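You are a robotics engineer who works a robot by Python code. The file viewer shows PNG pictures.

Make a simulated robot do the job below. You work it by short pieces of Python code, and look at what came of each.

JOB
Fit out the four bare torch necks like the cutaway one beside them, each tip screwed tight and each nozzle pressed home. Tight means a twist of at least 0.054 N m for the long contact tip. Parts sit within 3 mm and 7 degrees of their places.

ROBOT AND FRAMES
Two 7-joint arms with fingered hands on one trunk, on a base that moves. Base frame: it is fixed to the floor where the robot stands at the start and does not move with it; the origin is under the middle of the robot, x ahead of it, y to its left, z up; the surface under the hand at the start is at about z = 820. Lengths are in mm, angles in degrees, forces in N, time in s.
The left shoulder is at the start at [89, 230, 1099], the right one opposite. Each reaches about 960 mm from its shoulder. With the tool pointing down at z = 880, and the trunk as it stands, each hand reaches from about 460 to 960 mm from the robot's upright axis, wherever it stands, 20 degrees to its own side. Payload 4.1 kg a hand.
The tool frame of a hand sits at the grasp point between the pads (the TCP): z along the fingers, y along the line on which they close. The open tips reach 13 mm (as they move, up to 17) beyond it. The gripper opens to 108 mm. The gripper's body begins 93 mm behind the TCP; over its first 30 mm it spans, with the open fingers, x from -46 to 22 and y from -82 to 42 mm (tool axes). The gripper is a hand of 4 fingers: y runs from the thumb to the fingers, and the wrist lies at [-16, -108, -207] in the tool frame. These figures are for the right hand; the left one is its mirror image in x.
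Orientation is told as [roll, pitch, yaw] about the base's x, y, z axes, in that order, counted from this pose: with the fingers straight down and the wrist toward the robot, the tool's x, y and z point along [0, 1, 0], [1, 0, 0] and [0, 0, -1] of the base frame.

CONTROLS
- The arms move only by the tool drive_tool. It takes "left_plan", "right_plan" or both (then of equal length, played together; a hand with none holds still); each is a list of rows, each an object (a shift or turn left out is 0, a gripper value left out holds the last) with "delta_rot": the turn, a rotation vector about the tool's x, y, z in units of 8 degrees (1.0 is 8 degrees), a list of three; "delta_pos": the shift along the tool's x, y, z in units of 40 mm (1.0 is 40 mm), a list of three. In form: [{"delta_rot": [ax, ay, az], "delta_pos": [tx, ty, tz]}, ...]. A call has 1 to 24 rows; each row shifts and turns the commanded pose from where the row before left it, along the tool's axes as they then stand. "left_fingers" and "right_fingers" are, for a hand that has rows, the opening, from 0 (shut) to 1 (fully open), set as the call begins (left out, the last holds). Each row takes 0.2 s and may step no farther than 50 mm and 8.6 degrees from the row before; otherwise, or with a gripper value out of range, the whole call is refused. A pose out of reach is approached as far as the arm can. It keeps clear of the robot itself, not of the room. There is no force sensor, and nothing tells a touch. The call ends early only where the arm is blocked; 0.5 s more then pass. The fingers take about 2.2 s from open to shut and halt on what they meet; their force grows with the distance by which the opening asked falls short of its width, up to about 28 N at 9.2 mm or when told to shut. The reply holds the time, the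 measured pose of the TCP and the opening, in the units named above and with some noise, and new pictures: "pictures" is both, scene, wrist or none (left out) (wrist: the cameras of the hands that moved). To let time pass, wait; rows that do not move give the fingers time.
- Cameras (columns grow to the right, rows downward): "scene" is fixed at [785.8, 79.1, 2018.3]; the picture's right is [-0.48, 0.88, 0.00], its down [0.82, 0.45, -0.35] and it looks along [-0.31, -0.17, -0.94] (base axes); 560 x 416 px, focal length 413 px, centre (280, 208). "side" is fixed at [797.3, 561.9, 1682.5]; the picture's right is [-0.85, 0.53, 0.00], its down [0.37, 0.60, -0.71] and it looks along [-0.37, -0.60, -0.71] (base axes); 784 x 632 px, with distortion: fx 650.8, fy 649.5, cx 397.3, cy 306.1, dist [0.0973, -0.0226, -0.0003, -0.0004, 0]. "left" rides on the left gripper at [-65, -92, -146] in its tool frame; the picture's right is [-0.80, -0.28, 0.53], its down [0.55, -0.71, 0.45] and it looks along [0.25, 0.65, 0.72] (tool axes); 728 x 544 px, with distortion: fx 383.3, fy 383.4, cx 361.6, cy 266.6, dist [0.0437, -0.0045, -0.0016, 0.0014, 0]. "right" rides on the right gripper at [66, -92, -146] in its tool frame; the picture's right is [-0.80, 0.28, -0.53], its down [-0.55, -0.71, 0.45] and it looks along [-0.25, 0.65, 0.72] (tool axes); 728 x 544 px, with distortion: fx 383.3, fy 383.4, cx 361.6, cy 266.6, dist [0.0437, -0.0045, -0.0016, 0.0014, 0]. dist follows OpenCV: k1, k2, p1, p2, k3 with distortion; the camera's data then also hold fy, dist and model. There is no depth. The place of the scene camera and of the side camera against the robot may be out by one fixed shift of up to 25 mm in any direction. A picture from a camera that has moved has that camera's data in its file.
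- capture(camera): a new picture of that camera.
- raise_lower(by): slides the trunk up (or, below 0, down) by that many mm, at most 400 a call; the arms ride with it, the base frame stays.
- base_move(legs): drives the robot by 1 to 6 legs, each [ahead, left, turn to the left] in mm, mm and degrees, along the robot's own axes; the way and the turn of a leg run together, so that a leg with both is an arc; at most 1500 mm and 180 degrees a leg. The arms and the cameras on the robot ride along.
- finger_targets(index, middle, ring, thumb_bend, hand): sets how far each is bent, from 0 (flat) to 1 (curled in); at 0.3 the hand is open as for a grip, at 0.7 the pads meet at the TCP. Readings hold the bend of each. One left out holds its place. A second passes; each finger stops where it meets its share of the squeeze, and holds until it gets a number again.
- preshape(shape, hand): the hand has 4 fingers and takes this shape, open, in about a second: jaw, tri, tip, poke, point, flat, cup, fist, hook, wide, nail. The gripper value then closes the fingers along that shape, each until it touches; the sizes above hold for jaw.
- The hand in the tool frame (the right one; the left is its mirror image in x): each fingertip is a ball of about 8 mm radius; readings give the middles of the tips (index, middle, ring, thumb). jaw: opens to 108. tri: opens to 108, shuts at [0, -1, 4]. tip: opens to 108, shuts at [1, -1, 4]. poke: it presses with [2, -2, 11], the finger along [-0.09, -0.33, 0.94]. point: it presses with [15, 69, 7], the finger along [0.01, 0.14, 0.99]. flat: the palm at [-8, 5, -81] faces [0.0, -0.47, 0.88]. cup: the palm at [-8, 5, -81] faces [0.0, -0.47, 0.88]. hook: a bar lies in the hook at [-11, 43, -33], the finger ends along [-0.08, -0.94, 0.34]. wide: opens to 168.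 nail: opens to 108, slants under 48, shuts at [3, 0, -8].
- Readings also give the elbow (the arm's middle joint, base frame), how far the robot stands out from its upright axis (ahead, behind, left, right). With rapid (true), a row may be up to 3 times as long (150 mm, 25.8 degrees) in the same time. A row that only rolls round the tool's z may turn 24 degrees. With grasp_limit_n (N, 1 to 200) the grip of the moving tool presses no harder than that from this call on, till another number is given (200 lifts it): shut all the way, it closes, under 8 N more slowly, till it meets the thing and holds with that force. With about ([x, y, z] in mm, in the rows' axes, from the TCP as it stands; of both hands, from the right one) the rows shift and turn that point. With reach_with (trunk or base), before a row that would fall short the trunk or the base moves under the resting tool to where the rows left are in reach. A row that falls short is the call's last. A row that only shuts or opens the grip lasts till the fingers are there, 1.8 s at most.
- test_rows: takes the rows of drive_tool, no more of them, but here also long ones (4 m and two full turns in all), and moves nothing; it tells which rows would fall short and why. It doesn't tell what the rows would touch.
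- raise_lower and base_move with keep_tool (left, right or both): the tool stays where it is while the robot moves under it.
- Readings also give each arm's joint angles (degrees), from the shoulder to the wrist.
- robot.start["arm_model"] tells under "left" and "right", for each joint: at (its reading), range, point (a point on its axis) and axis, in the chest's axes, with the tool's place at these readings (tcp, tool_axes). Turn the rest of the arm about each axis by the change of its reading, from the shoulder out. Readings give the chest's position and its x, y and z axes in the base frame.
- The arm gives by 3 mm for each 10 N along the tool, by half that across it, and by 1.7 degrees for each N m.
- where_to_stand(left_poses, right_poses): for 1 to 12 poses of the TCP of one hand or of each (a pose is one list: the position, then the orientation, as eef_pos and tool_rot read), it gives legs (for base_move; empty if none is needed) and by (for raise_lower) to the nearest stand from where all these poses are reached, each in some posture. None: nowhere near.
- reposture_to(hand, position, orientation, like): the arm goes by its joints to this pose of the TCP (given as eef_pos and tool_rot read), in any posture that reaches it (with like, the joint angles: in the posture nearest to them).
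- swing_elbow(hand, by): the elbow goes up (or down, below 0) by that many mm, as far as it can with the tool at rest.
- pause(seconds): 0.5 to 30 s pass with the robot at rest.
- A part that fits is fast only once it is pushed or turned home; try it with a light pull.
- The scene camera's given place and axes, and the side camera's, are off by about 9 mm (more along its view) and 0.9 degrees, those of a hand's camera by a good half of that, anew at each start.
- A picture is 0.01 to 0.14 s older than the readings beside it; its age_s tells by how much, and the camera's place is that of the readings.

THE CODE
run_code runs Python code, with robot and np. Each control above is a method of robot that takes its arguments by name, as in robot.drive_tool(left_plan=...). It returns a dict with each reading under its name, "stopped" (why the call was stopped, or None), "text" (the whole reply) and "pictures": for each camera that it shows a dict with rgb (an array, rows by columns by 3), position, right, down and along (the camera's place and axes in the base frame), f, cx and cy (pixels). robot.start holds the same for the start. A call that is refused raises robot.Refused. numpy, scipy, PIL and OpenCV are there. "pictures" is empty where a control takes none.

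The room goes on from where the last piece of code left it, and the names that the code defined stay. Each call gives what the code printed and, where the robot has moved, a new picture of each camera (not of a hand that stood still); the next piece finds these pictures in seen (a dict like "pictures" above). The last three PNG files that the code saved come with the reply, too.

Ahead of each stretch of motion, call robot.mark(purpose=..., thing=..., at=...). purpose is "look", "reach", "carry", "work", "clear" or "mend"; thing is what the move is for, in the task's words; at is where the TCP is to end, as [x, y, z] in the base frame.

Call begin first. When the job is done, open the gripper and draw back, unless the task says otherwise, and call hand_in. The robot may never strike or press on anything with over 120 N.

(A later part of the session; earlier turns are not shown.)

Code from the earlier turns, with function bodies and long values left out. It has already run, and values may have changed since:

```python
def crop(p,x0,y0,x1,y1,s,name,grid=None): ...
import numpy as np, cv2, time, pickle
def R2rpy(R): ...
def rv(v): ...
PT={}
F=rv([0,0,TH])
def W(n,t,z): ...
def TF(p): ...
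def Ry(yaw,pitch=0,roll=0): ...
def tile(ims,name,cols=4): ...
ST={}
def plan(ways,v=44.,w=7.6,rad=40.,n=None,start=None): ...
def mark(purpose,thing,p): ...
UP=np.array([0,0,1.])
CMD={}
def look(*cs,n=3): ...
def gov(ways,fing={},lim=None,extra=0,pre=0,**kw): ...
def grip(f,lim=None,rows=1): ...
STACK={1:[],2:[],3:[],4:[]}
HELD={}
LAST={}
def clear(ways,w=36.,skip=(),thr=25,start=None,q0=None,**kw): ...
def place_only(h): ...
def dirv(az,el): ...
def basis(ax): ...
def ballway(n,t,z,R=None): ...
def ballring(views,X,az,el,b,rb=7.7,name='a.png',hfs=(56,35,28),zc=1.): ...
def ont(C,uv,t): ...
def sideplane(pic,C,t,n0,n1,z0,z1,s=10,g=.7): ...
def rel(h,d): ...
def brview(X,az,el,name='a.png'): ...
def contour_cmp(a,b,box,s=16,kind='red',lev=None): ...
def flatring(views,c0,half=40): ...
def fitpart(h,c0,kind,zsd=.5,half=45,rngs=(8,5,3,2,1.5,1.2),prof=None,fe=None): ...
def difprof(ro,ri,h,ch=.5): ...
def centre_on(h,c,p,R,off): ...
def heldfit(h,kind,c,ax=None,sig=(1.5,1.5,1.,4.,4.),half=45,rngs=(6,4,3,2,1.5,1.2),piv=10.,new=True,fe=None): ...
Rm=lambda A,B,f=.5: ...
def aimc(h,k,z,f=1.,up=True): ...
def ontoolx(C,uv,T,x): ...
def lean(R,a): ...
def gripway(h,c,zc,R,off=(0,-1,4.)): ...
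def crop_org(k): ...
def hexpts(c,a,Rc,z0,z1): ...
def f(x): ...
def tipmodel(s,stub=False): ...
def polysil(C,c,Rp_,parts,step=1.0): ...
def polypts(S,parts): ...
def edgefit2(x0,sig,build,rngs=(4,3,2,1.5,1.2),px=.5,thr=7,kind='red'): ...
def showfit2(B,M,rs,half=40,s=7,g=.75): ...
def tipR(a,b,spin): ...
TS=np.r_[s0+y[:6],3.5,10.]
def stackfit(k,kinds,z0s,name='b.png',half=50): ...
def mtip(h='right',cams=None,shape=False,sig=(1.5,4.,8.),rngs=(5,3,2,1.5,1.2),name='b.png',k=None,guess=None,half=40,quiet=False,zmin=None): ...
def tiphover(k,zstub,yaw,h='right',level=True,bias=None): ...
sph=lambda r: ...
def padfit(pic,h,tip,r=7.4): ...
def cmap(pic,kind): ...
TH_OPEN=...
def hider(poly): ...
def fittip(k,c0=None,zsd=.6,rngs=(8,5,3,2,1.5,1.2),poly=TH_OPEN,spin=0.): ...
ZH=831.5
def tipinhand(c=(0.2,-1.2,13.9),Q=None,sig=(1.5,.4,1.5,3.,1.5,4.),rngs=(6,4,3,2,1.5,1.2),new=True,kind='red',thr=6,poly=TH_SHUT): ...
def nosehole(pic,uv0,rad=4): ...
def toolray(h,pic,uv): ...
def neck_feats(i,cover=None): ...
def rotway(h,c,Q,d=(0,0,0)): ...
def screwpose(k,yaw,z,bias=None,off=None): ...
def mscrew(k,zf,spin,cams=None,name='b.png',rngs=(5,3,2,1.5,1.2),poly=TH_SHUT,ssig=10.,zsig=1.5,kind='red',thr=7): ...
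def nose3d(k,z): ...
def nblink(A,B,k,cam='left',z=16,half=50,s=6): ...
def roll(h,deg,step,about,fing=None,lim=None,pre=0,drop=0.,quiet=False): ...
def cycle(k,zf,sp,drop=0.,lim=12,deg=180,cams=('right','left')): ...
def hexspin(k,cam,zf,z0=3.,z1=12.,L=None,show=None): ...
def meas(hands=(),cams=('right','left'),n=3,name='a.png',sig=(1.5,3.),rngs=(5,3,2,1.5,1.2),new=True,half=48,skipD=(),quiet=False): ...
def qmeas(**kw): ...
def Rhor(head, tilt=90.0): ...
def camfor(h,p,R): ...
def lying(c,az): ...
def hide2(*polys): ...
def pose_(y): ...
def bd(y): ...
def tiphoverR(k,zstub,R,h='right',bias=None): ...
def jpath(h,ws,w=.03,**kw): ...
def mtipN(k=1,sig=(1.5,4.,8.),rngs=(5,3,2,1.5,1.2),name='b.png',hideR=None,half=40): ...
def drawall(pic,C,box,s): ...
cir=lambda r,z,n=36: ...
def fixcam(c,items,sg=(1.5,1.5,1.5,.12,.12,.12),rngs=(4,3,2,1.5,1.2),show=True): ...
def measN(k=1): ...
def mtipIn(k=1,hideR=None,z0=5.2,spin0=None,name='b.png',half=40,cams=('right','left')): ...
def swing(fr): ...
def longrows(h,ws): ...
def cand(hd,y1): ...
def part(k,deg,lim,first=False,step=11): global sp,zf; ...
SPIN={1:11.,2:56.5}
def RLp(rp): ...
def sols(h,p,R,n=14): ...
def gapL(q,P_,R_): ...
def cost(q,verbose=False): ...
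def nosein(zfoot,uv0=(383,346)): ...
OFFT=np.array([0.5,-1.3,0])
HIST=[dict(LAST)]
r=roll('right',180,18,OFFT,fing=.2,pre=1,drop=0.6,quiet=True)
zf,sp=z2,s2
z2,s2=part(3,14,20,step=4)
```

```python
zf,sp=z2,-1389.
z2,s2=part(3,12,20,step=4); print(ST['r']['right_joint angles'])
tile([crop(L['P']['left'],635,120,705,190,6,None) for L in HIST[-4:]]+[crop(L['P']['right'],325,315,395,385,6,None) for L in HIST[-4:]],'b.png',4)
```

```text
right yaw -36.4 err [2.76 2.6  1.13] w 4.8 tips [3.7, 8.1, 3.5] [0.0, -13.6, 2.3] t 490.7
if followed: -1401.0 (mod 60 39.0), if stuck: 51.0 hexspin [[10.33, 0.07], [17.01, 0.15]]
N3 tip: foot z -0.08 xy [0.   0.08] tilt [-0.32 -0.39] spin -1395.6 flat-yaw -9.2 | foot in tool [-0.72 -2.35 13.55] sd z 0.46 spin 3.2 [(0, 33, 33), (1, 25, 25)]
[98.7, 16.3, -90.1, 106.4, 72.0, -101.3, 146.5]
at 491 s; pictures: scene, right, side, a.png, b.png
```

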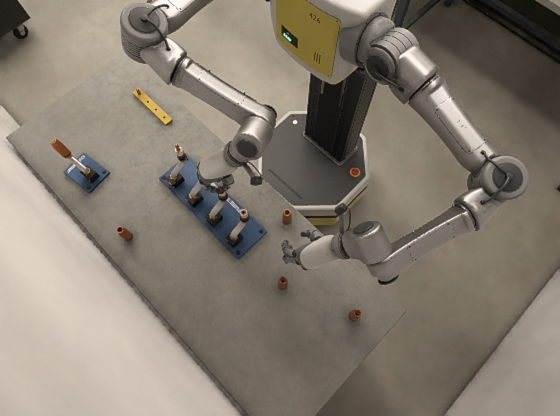

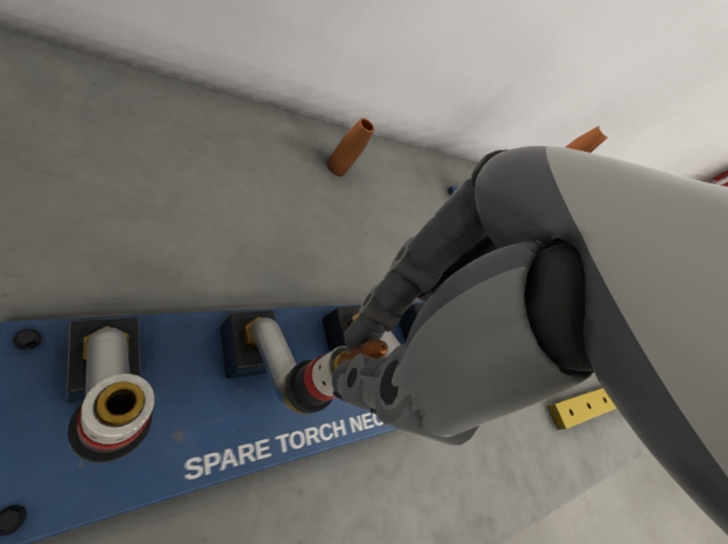

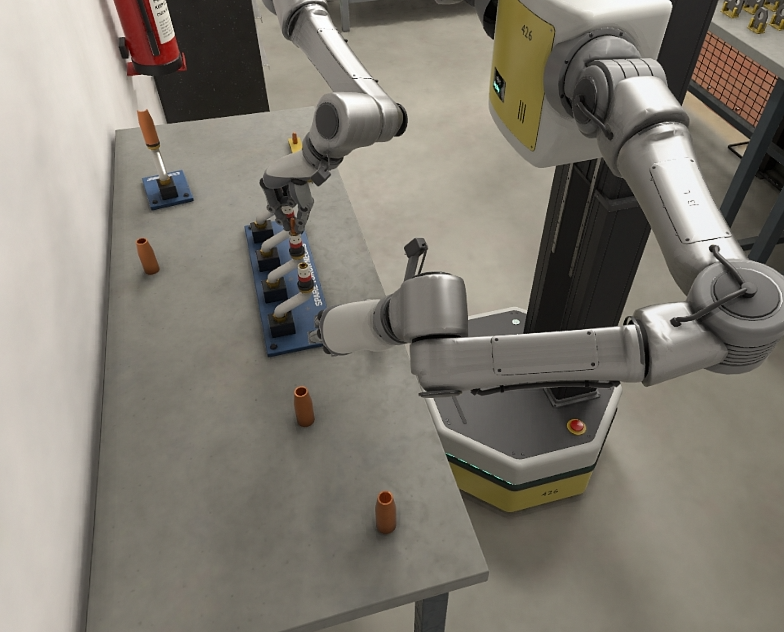

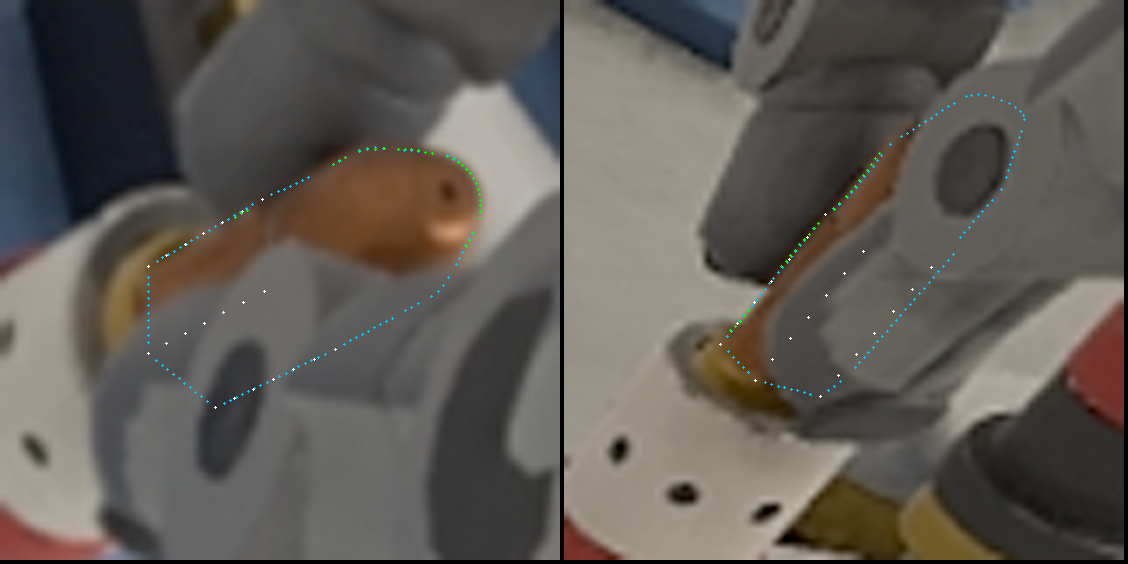

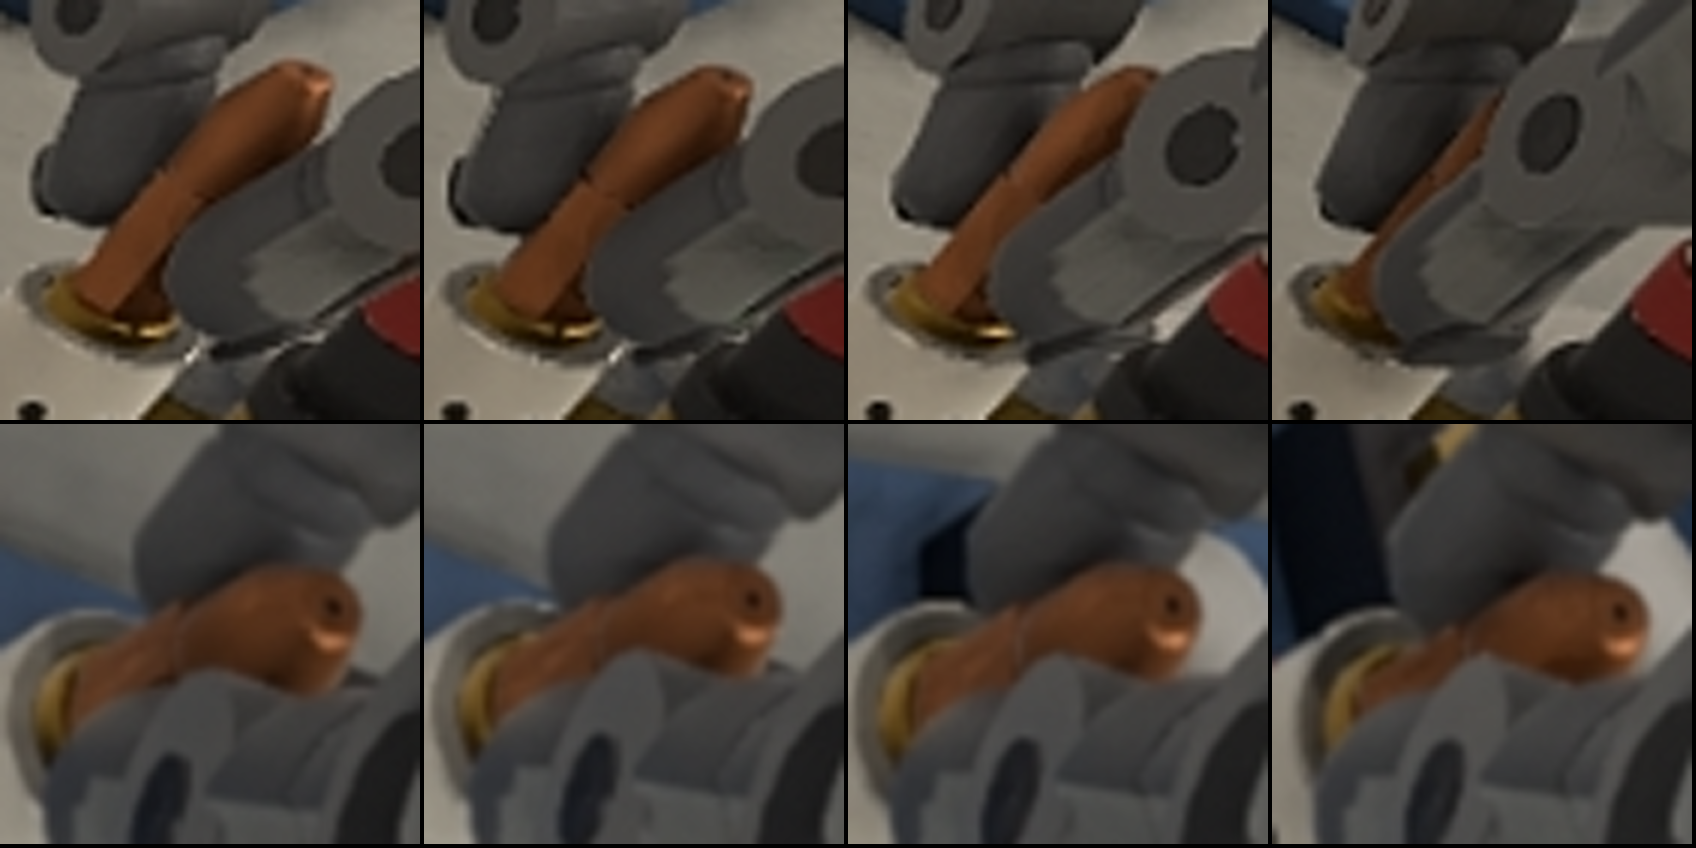

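```python
r=roll('right',-10,4,OFFT,fing=0,lim=22); qmeas(); HIST.append(dict(LAST)); p,R=LAST['TT']['right']; print('foot in tool',R.T@(PT['N3']-p))
r=grip({'right':0.22})
qmeas(); HIST.append(dict(LAST)); print([hexspin(3,c,0.) for c in ('left','right')])
z2,s2=mscrew(3,0.,-1390,poly=TH_OPEN,name='a.png',ssig=15.)
```

```text
right yaw -46.5 err [2.89 4.13 0.89] w 5.4 tips [2.6, 7.3, 3.8] [0.8, -10.6, 2.6] t 492.0
foot in tool [-2.82 -1.97 13.44]
right w 25.3 tips [[-0.4, 19.7, 4.3], [-10.6, -4.5, -51.8], [-27.3, -6.6, -60.1], [-0.9, -21.2, 3.2]] circum (array([14.76, -0.94]), np.float64(25.606578302299557)) err [1.86 1.88 1.15] t 493.7 None
[(np.float64(2.366021984014708), np.float64(-0.17715528276231554)), (np.float64(52.71856148195387), np.float64(-0.09036490652296278))]
N3 tip: foot z 0.19 xy [ 0.11 -0.02] tilt [-0.78 -0.  ] spin -1387.4 flat-yaw 9.2 | foot in tool [ 0.21 -2.76 13.57] sd z 0.22 spin 1.5 [(0, 71, 66), (1, 45, 43)]
at 494 s; pictures: scene, right, side, a.png
```

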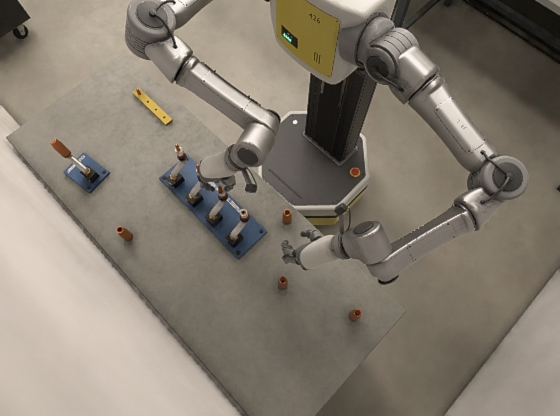

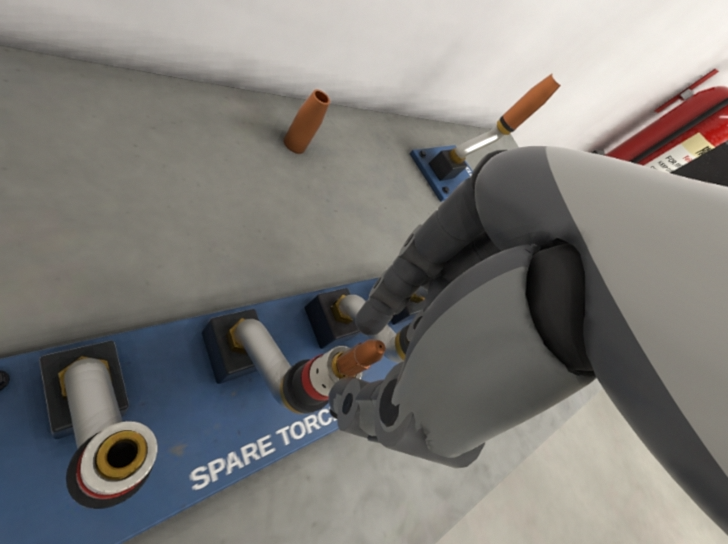

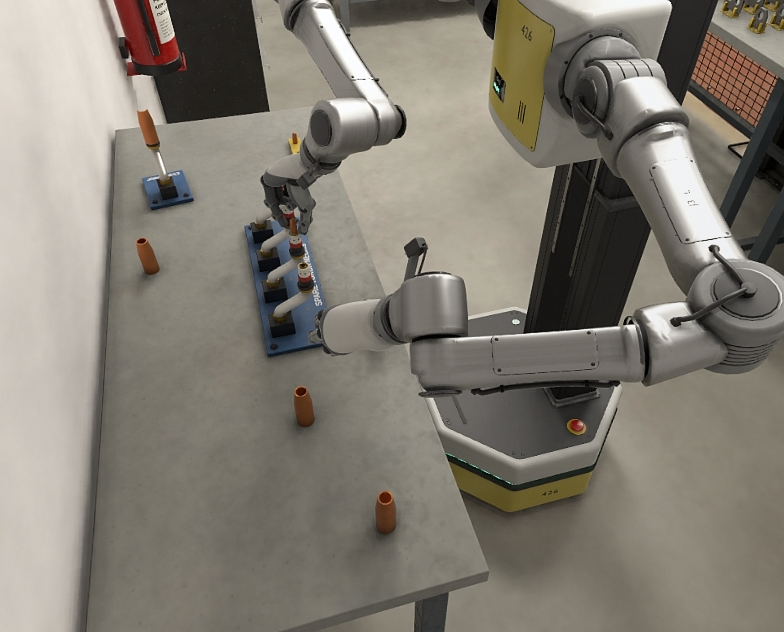

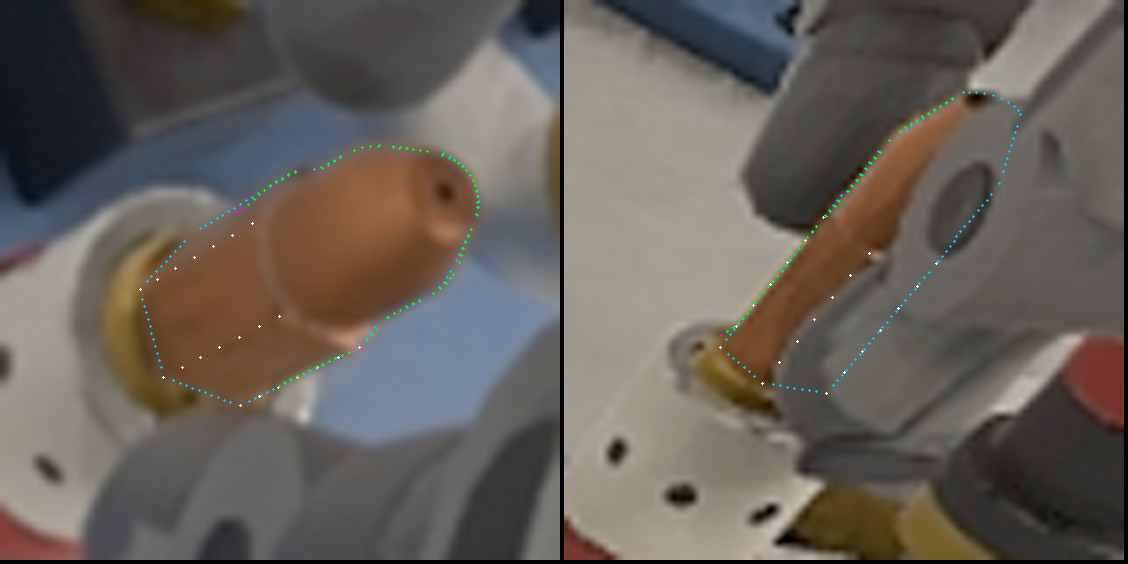

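```python
STACK[3].append(('T',np.zeros(3),UP)); SPIN[3]=52.6
cT=np.r_[(PT['T4']+W(.5,-1.1,0))[:2],ZH]; RT=Ry(120)
pg=np.r_[cT[:2],ZH+13.9-.4]-RT@np.array([.3,-1.2,0])-W(-3.1,-0.4,0)
ways={'right':[(CMD['right'][0]+W(0,-2,44),Ry(-40)),(W(552,-370,1032),Ry(20)),(W(500,-610,950),Ry(92)),(pg+UP*45,Ry(118)),(pg+UP*24,RT)]}
clear(ways,w=26,thr=15,w_=None) if False else clear(ways,w=26,thr=15)
pl=plan(ways,start=CMD,w=8.4); t=robot.test_rows(**pl); print(len(pl['right_plan']),t['text'][:200])
if 'every row' in t['text'] and len(pl['right_plan'])<=24:
    mark('reach','contact tip',pg)
    r=gov(ways,w=8.4); print(r['right_joint angles'])
    look('right',n=3); c,p,R,im=fittip('T4',cT); tile(im,'a.png',1)
```

```text
25 rows; end q {'right': [74.0, 82.0, -96.0, 99.0, 136.0, -67.0, -108.0]} near: {('right', 'thumb2', 'N3'): (9, 0), ('right', 'idx2', 'N3'): (13, 0)}
23 every row is in reach
right fingertips at the last pose, as now bent (base frame): [[276.0, -744.0, 865.0], [292.0, -766.0, 920.0], [309.0, -764.0, 929.0], [287.0, -784.0, 865.0]]
right at [ 484.26 -654.05  870.88] [  0.22  -0.39 119.42] err [-5.01  0.56  1.88] w 25.3 t 499.3
[77.3, 82.5, -99.5, 100.6, 137.6, -66.0, -107.4]
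T4 at [ 486.6  -655.15  831.1 ] spin 0.7 sd [0.12 0.28 0.48 2.16] inl 63 of 67 in tool [-1.65 -2.38 39.76] tool-cmd [-5.01  0.56  1.88]
at 499 s; pictures: scene, right, side, a.png
```

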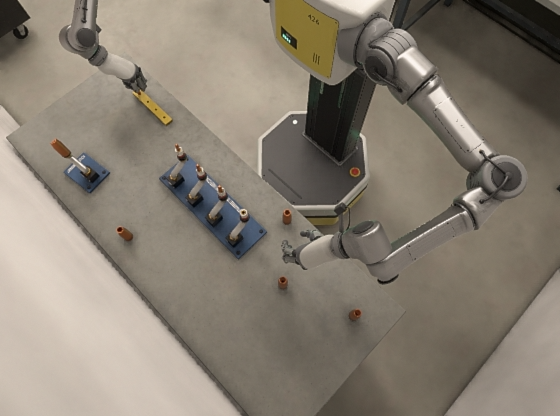

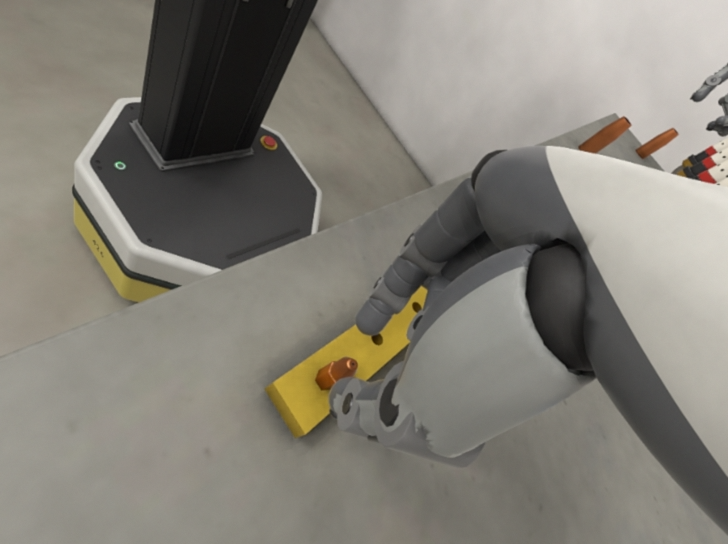

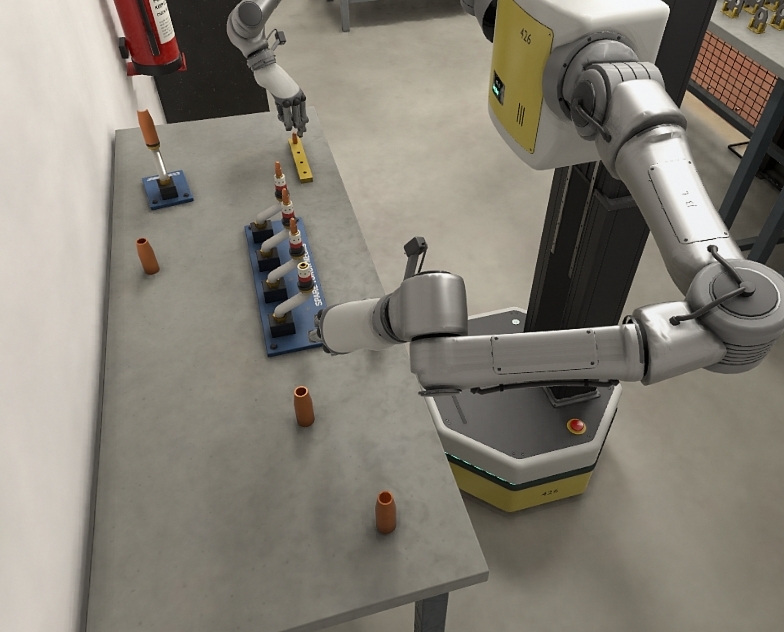

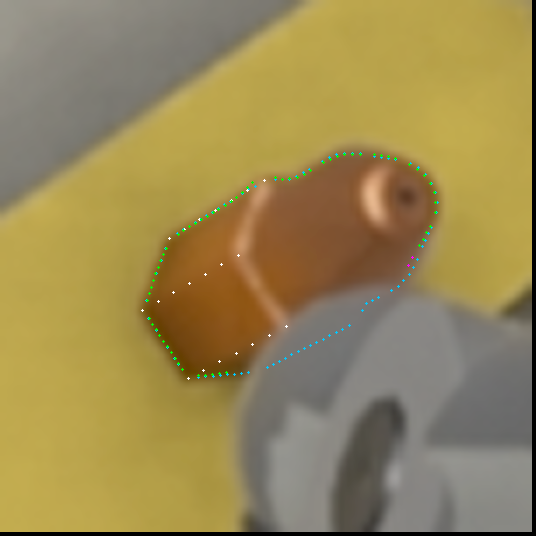

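```python
r=gov({'right':[rel('right',(3.4,0.6,-10)),rel('right',(3.4,0.6,-24.6))]},v=8,rad=6,extra=1)
look('right',n=3); c,p,R,im=fittip('T4',c*[1,1,0]+UP*ZH,zsd=.4); tile(im,'a.png',1)
```

```text
right at [ 489.53 -651.53  845.65] [  0.13  -0.3  119.45] err [-3.14  2.48  1.25] w 25.5 t 500.6
T4 at [ 487.15 -655.5   831.56] spin -0.5 sd [0.11 0.22 0.33 1.86] inl 74 of 93 in tool [ 3.99 -2.37 14.08] tool-cmd [-3.14  2.48  1.25]
at 501 s; pictures: scene, right, side, a.png
```

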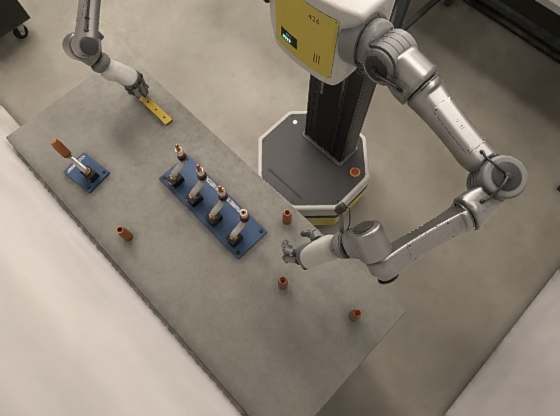

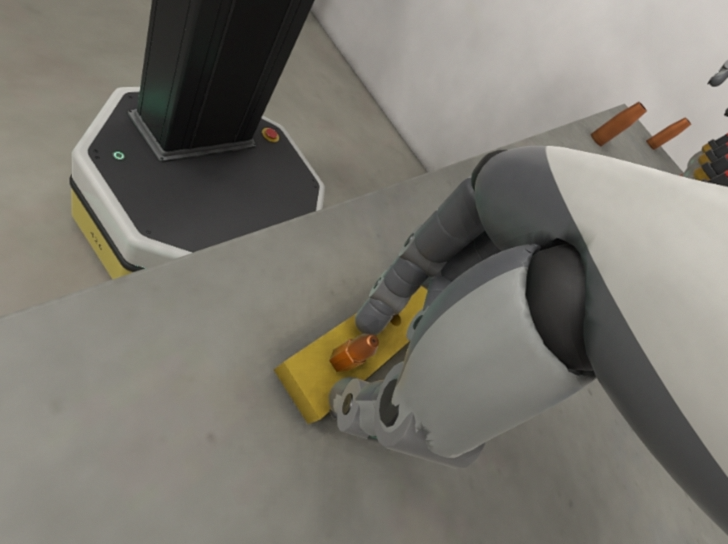

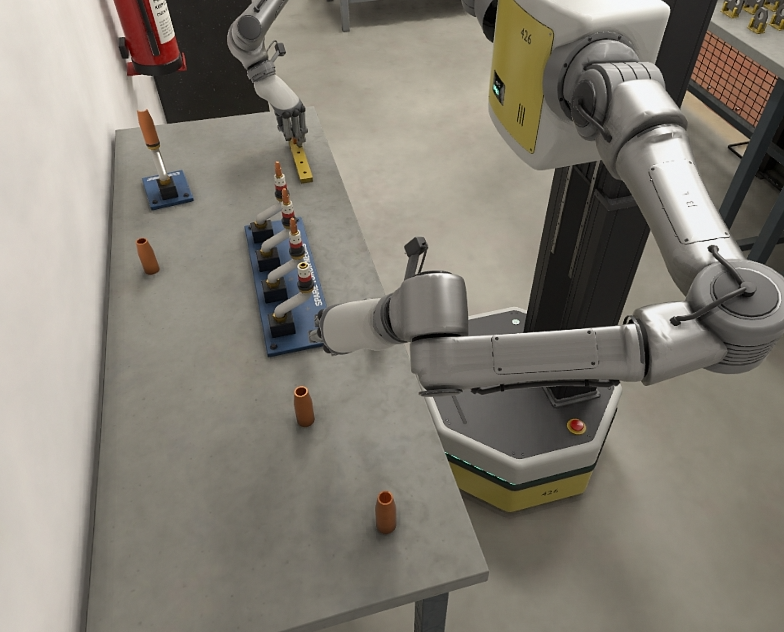

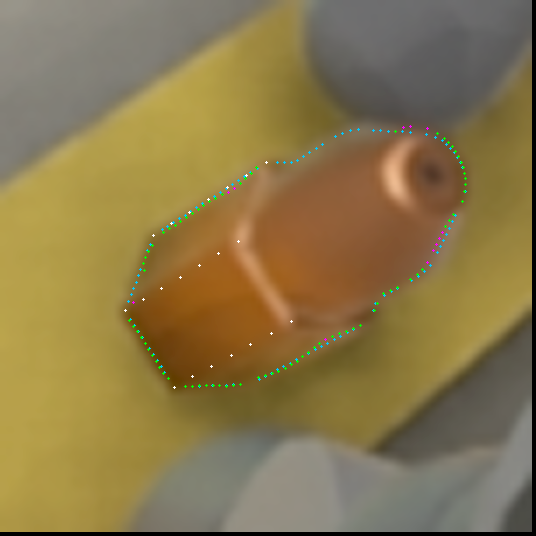

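```python
r=gov({'right':[centre_on('right',c,p,R,(.5,-1.2,13.9))]},v=2.5,extra=1)
look('right',n=3); c,p,R,im=fittip('T4',c*[1,1,0]+UP*ZH,zsd=.4); tile(im,'a.png',1)
```

```text
right at [ 486.9  -654.56  845.31] [  0.11  -0.41 119.5 ] err [-3.3   2.18  1.09] w 25.2 t 501.3
T4 at [ 486.21 -655.67  831.28] spin -0.4 sd [0.1  0.21 0.3  1.63] inl 98 of 113 in tool [ 1.12 -0.72 14.02] tool-cmd [-3.3   2.18  1.09]
at 501 s; pictures: scene, side, a.png
```

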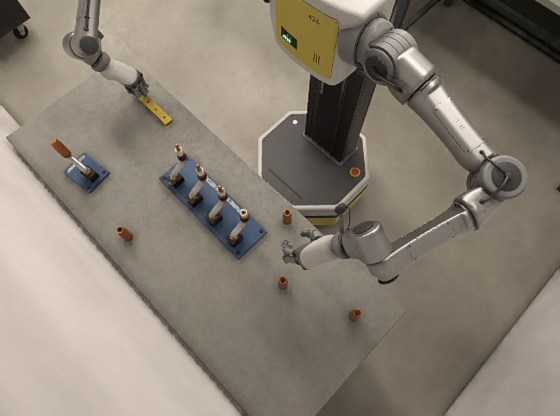

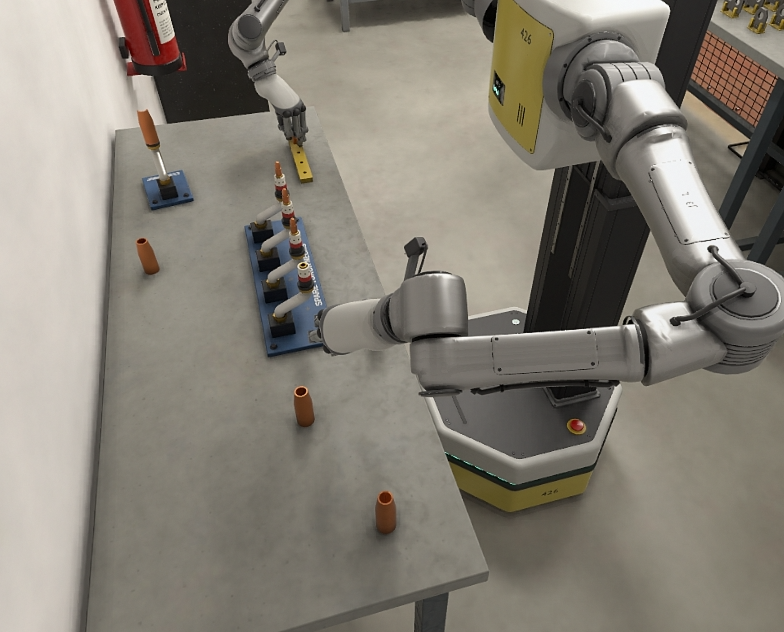

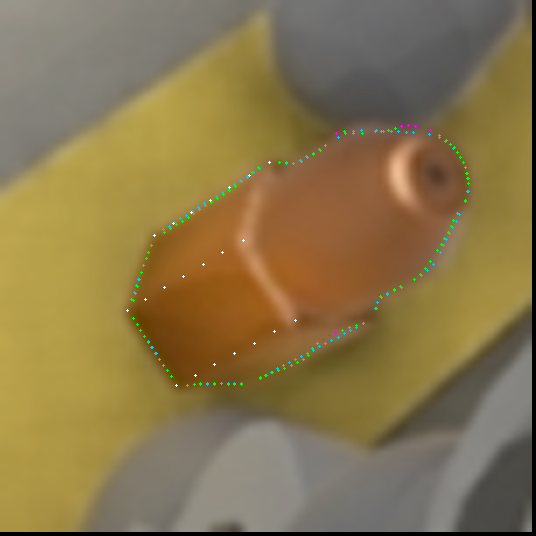

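```python
r=grip({'right':0},lim=8)
r=gov({'right':[rel('right',(0,0,20))]},v=10)
HELD['right']=dict(kind='T',Q=Ry(119.5).T@tipR(0,0,0))
im=tipinhand(c=(1.1,-1.5,13.9),sig=(1.5,.8,.8,4.,4.,4.),kind='cur',thr=4); tile(im,'a.png',1)
hv=tiphover(4,8,166,level=False,bias=W(0.3,2.,0.))
ways={'right':[(W(500,-600,960),Ry(126)),(W(545,-420,1045),Ry(138)),(W(557,-100,1045),Ry(160)),(hv[0]+UP*14,hv[1]),hv]}
qe=clear(ways,w=6,thr=20); print(TF(hv[0]))
pl=plan(ways,start=CMD); t=robot.test_rows(**pl); print(len(pl['right_plan']),t['text'][:100])
st_=[(screwpose(4,a,988,bias=W(0,1.5,0))) for a in (166,120,75,30,-14,-50)]
t=robot.test_rows(right_plan=longrows('right',ways['right']+st_)); print(t['text'][:200])
clear({'right':st_},w=22,thr=30,start={'right':hv,'left':CMD['left']},q0={'right':qe['right']},skip=('N4',))
```

```text
right w 13.7 tips [[-0.5, 16.1, 4.3], [-10.5, -3.9, -51.2], [-27.3, -6.6, -60.1], [0.1, -15.0, 2.7]] circum (array([5.38, 0.66]), np.float64(16.52546437797802)) err [-4.65  3.37  1.57] t 502.0 None
right at [ 488.19 -655.3   863.95] [  0.21  -0.38 119.43] err [-2.02  1.44 -0.27] w 6.0 t 503.5
tip in hand: foot [ 0.34 -1.4  13.27] at pads [ 1.12 -0.56  3.33] axis [4.46 4.79] spin -0.8 sd [0.26 0.4  0.6  0.33 0.69 2.5 ] inl 72 of 74
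18 rows; end q {'right': [102.0, 1.0, -81.0, 46.0, 138.0, -94.0, -101.0]} near: {('right', 'thumb2', 'N4'): (19, 17), ('right', 'idx2', 'N4'): (20, 17)}
[554.2  -46.97 999.08]
18 every row is in reach
right fingertips at the last pose, as now bent (base frame): [[510.0, -197.0, 
every row is in reach
right fingertips at the last pose, as now bent (base frame): [[527.0, -212.0, 985.0], [512.0, -203.0, 1050.0], [495.0, -209.0, 1059.0], [517.0, -192.0, 987.0]]
31 rows; end q {'right': [149.0, -22.0, -136.0, 75.0, 151.0, -58.0, 126.0]} near: {}
at 504 s; pictures: scene, right, side, a.png
```

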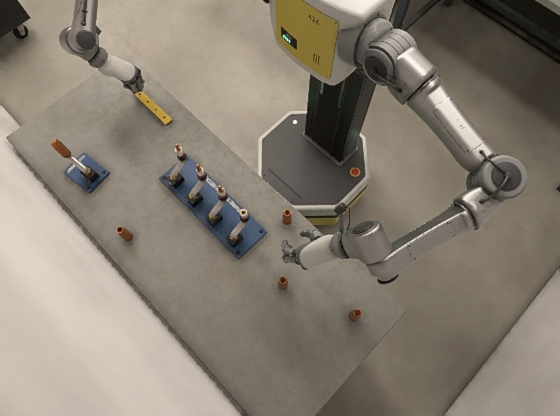

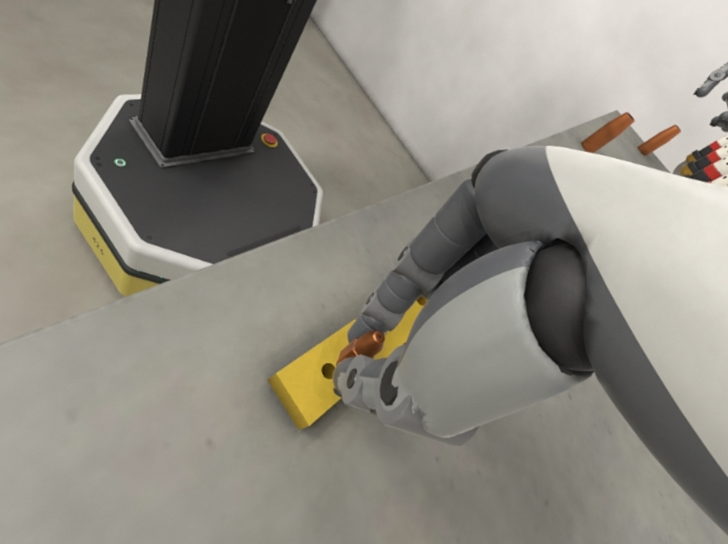

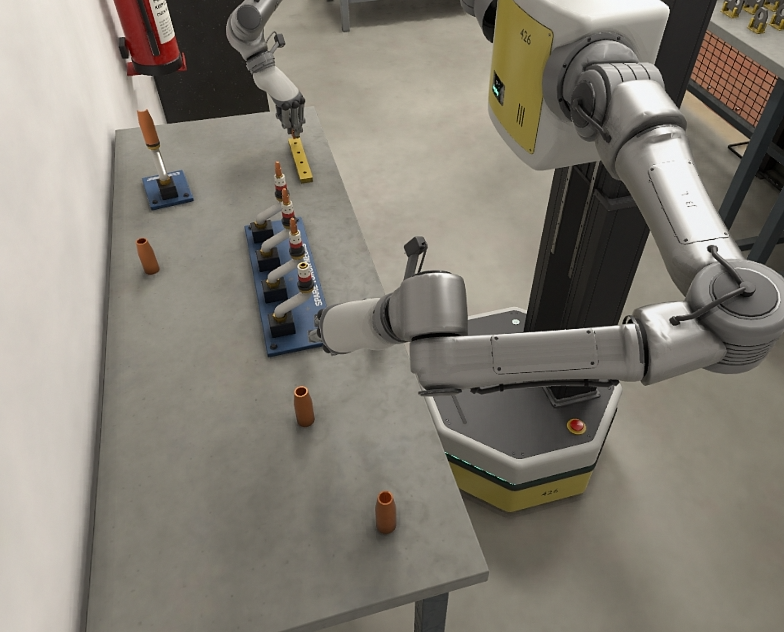

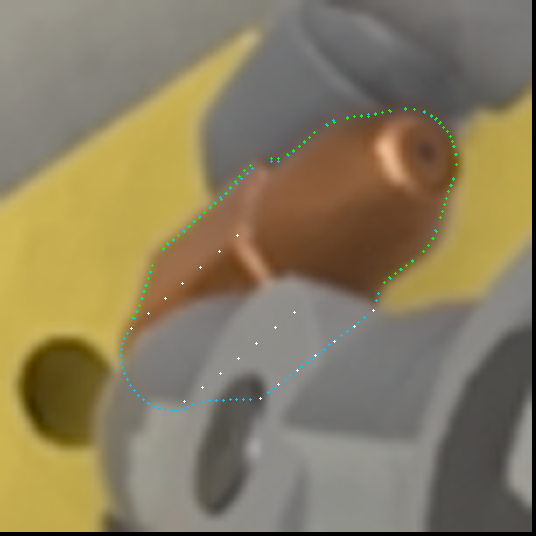

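```python
hv=tiphover(4,8,166,level=True,bias=W(0.3,2.,0.))
ways={'right':[(W(500,-600,960),Ry(126)),(W(545,-420,1045),Ry(138)),(W(557,-100,1045),Rm(Ry(160),hv[1],.7)),(hv[0]+UP*14,hv[1]),hv]}
qe=clear(ways,w=6,thr=20); print(TF(hv[0]),R2rpy(F.T@hv[1]))
pl=plan(ways,start=CMD); t=robot.test_rows(**pl); print(len(pl['right_plan']),t['text'][:100])
if 'every row' in t['text']:
    mark('carry','contact tip',hv[0])
    r=gov(ways,extra=1); print(r['right_joint angles'])
    meas([]); y=mtip(k=4,sig=(1.5,2.5,8.))
```

```text
18 rows; end q {'right': [98.0, -13.0, -53.0, 20.0, 110.0, -113.0, -104.0]} near: {('right', 'thumb2', 'N4'): (19, 17)}
[556.24 -45.84 999.13] [  4.48  -4.8  165.81]
18 right hand would fall short: row 18 (row 18: joint 6 at its end (1 is at the shoulder); short by 14.
at 504 s; pictures: scene, side
```

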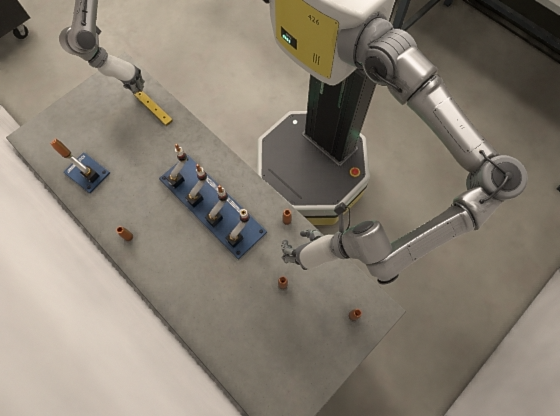

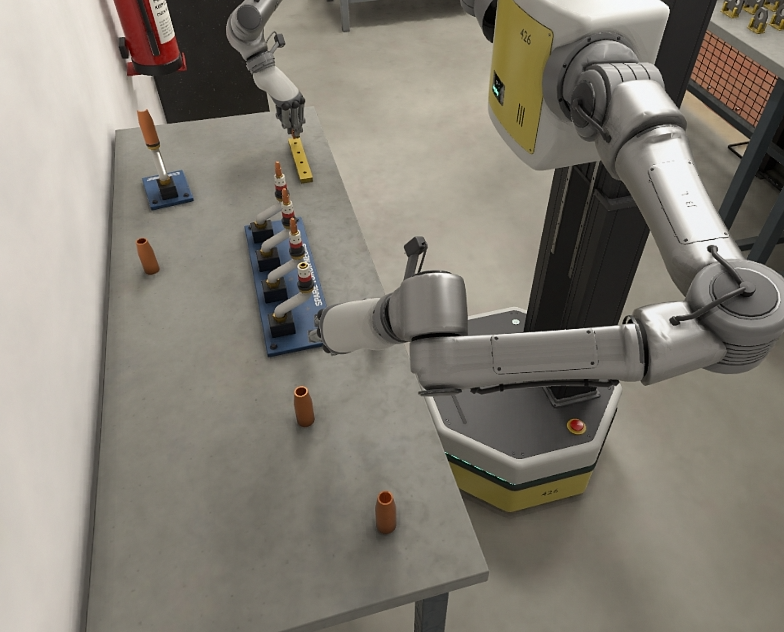

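```python
hv=tiphover(4,8,146,level=True,bias=W(0.3,2.,0.))
ways={'right':[(W(500,-600,960),Ry(124)),(W(545,-420,1045),Ry(130)),(W(557,-100,1045),Rm(Ry(143),hv[1],.7)),(hv[0]+UP*14,hv[1]),hv]}
qe=clear(ways,w=6,thr=20); print(TF(hv[0]),R2rpy(F.T@hv[1]))
pl=plan(ways,start=CMD); t=robot.test_rows(**pl); print(len(pl['right_plan']),t['text'][:100])
if 'every row' in t['text']:
    mark('carry','contact tip',hv[0])
    r=gov(ways,extra=1); print(r['right_joint angles'])
    meas([]); y=mtip(k=4,sig=(1.5,2.5,8.))
```

```text
18 rows; end q {'right': [100.0, 5.0, -81.0, 48.0, 143.0, -86.0, -85.0]} near: {('right', 'thumb2', 'N4'): (19, 17)}
[556.71 -45.95 999.13] [  4.48  -4.8  145.81]
18 every row is in reach
right fingertips at the last pose, as now bent (base frame): [[515.0, -194.0, 
right at [ 556.31  -47.87 1002.5 ] [  4.41  -4.98 145.16] err [-0.41 -1.92  3.37] w 5.6 t 508.4
[96.4, 5.8, -74.4, 51.6, 135.6, -86.7, -80.6]
right cam fix [-1.08  0.68 -0.18] [0.09 0.06 0.01] sd [0.35 0.26 0.34] true-cmd [-1.66 -1.03  3.41] pts 84
left cam fix [ 0.76  0.04 -0.71] [-0.13  0.02 -0.03] sd [0.31 0.26 0.38] true-cmd [ 1.43  0.29 -3.01] pts 247
tip: hex foot vs N4 [-1.83 -3.3  19.27] stub end [-2.03 -3.27 12.27] tilt [0.24 1.63] spin 24.8 spin-yaw 29.6 | in hand [ 0.58 -1.67 12.4 ] [3.63 3.6 ] sd [0.07 0.16 0.25 1.21 0.75 3.87] pts [(0, 44, 40), (1, 52, 51)]
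at 508 s; pictures: scene, right, side, b.png
```

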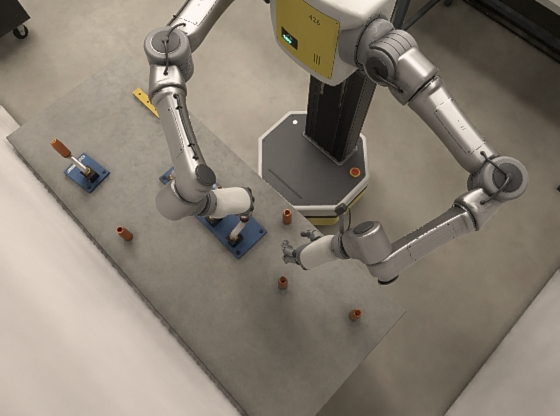

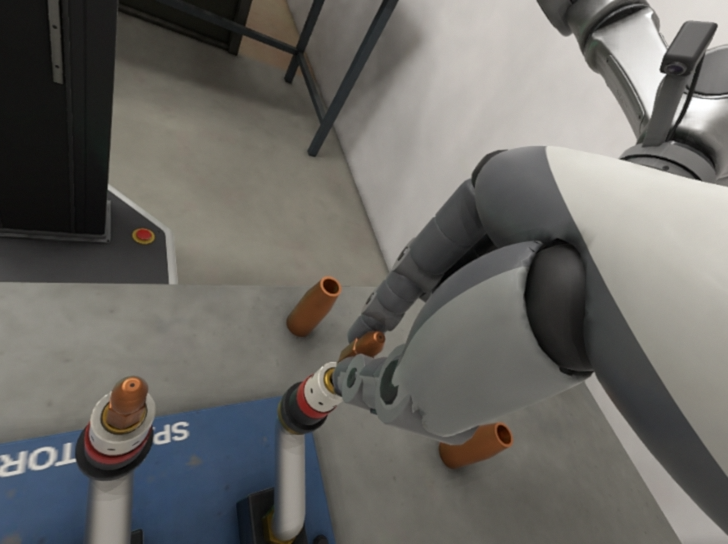

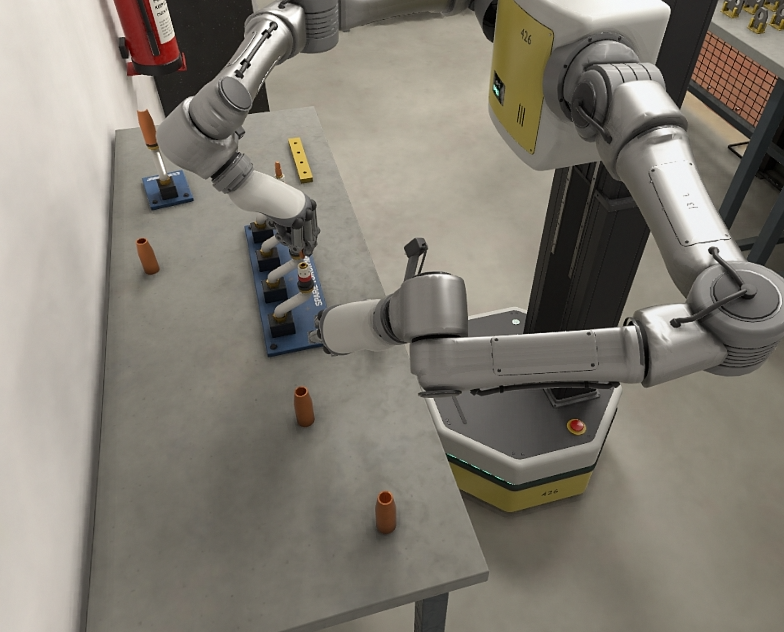

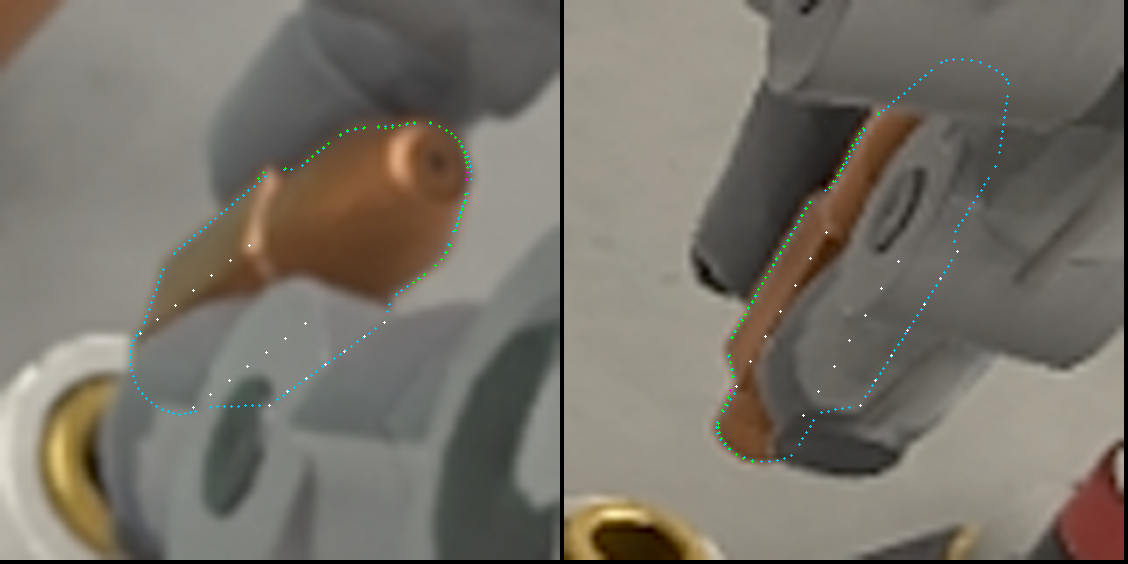

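```python
c_,ax_=HELD['right']['now']; b_=c_-ax_*TS[7]
Qv=rv(F@np.array([0,-1.0,0]))
r=gov({'right':[rotway('right',b_,Qv,(1.7,2.6,-8.8))]},v=3,w=2)
meas([]); y=mtip(k=4,sig=(1.5,1.5,8.))
```

```text
right at [558.33 -43.88 992.49] [  4.1   -4.48 145.14] err [ 0.26 -0.53  2.15] w 5.6 t 509.9
right cam fix [-0.65  0.84 -0.03] [ 0.08  0.05 -0.03] sd [0.34 0.25 0.29] true-cmd [-0.47  0.55  2.32] pts 79
left cam fix [ 0.78 -0.12 -0.33] [-0.08  0.01 -0.03] sd [0.33 0.27 0.54] true-cmd [ 1.46  0.28 -2.77] pts 220
tip: hex foot vs N4 [0.84 0.83 9.4 ] stub end [0.71 0.84 2.41] tilt [0.13 1.05] spin 22.5 spin-yaw 27.4 | in hand [ 0.62 -1.68 12.38] [3.55 3.63] sd [0.1  0.23 0.27 1.04 0.67 3.26] pts [(0, 48, 46), (1, 35, 35)]
at 510 s; pictures: scene, right, side, b.png
```

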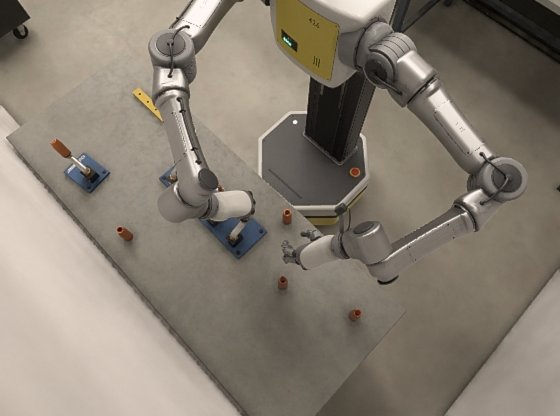

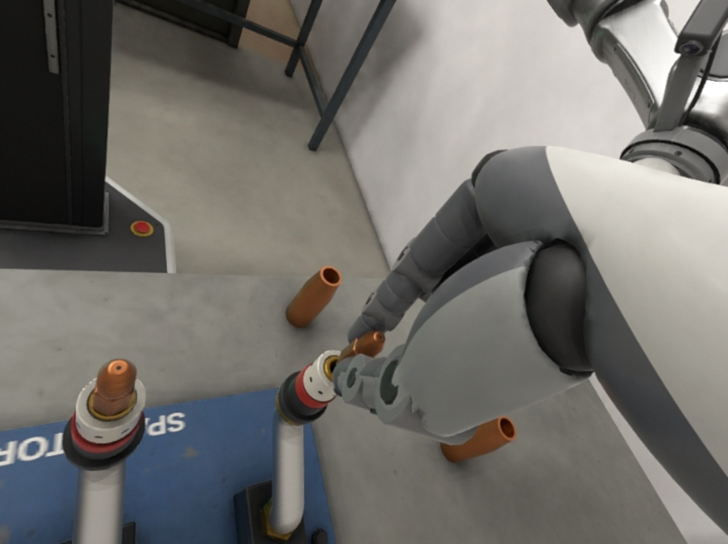

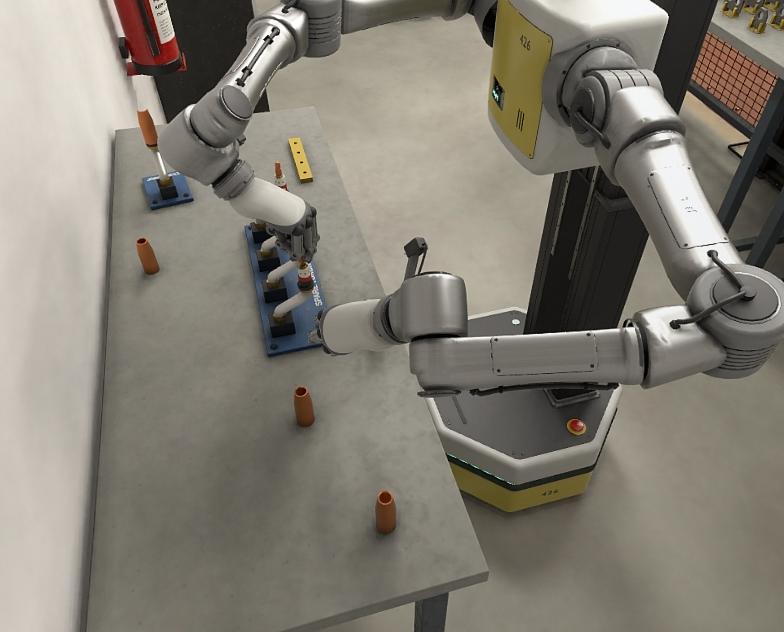

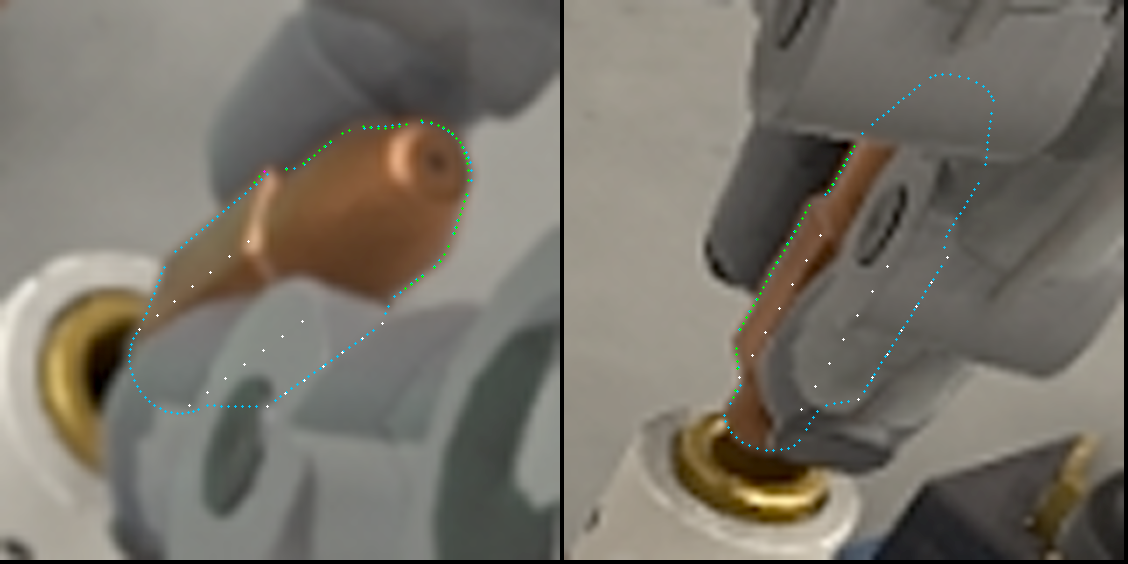

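```python
r=gov({'right':[rel('right',(-0.8,-0.8,-1.4))]},v=1.5,w=2)
meas([]); y=mtip(k=4,sig=(1.5,1.5,8.))
c_,ax_=HELD['right']['now']; b_=TF(c_-ax_*TS[7]-PT['N4'])
if np.linalg.norm(b_[:2])<0.7:
    r=gov({'right':[rel('right',(-b_[0]*.5,-b_[1]*.5,-(b_[2]+2.3)))]},v=2,w=2)
    qmeas(); zf,sp=mscrew(4,5.,HELD['right']['spin'],name='a.png'); SP0=sp
```

```text
right at [557.31 -45.08 991.51] [  4.14  -4.39 145.16] err [ 0.03 -0.93  2.57] w 5.6 t 510.7
right cam fix [-0.1   0.64 -0.62] [ 0.11  0.01 -0.03] sd [0.33 0.24 0.3 ] true-cmd [-0.03  0.01  2.16] pts 78
left cam fix [ 0.55 -0.04 -0.09] [-0.06  0.02 -0.01] sd [0.34 0.28 0.57] true-cmd [ 1.29  0.37 -2.55] pts 213
tip: hex foot vs N4 [ 0.6  -0.54  7.94] stub end [ 0.5  -0.5   0.94] tilt [0.27 0.84] spin 24.0 spin-yaw 28.9 | in hand [ 0.58 -1.76 12.27] [3.78 3.6 ] sd [0.11 0.26 0.33 1.04 0.71 4.33] pts [(0, 46, 43), (1, 29, 29)]
at 511 s; pictures: scene, side, b.png
```

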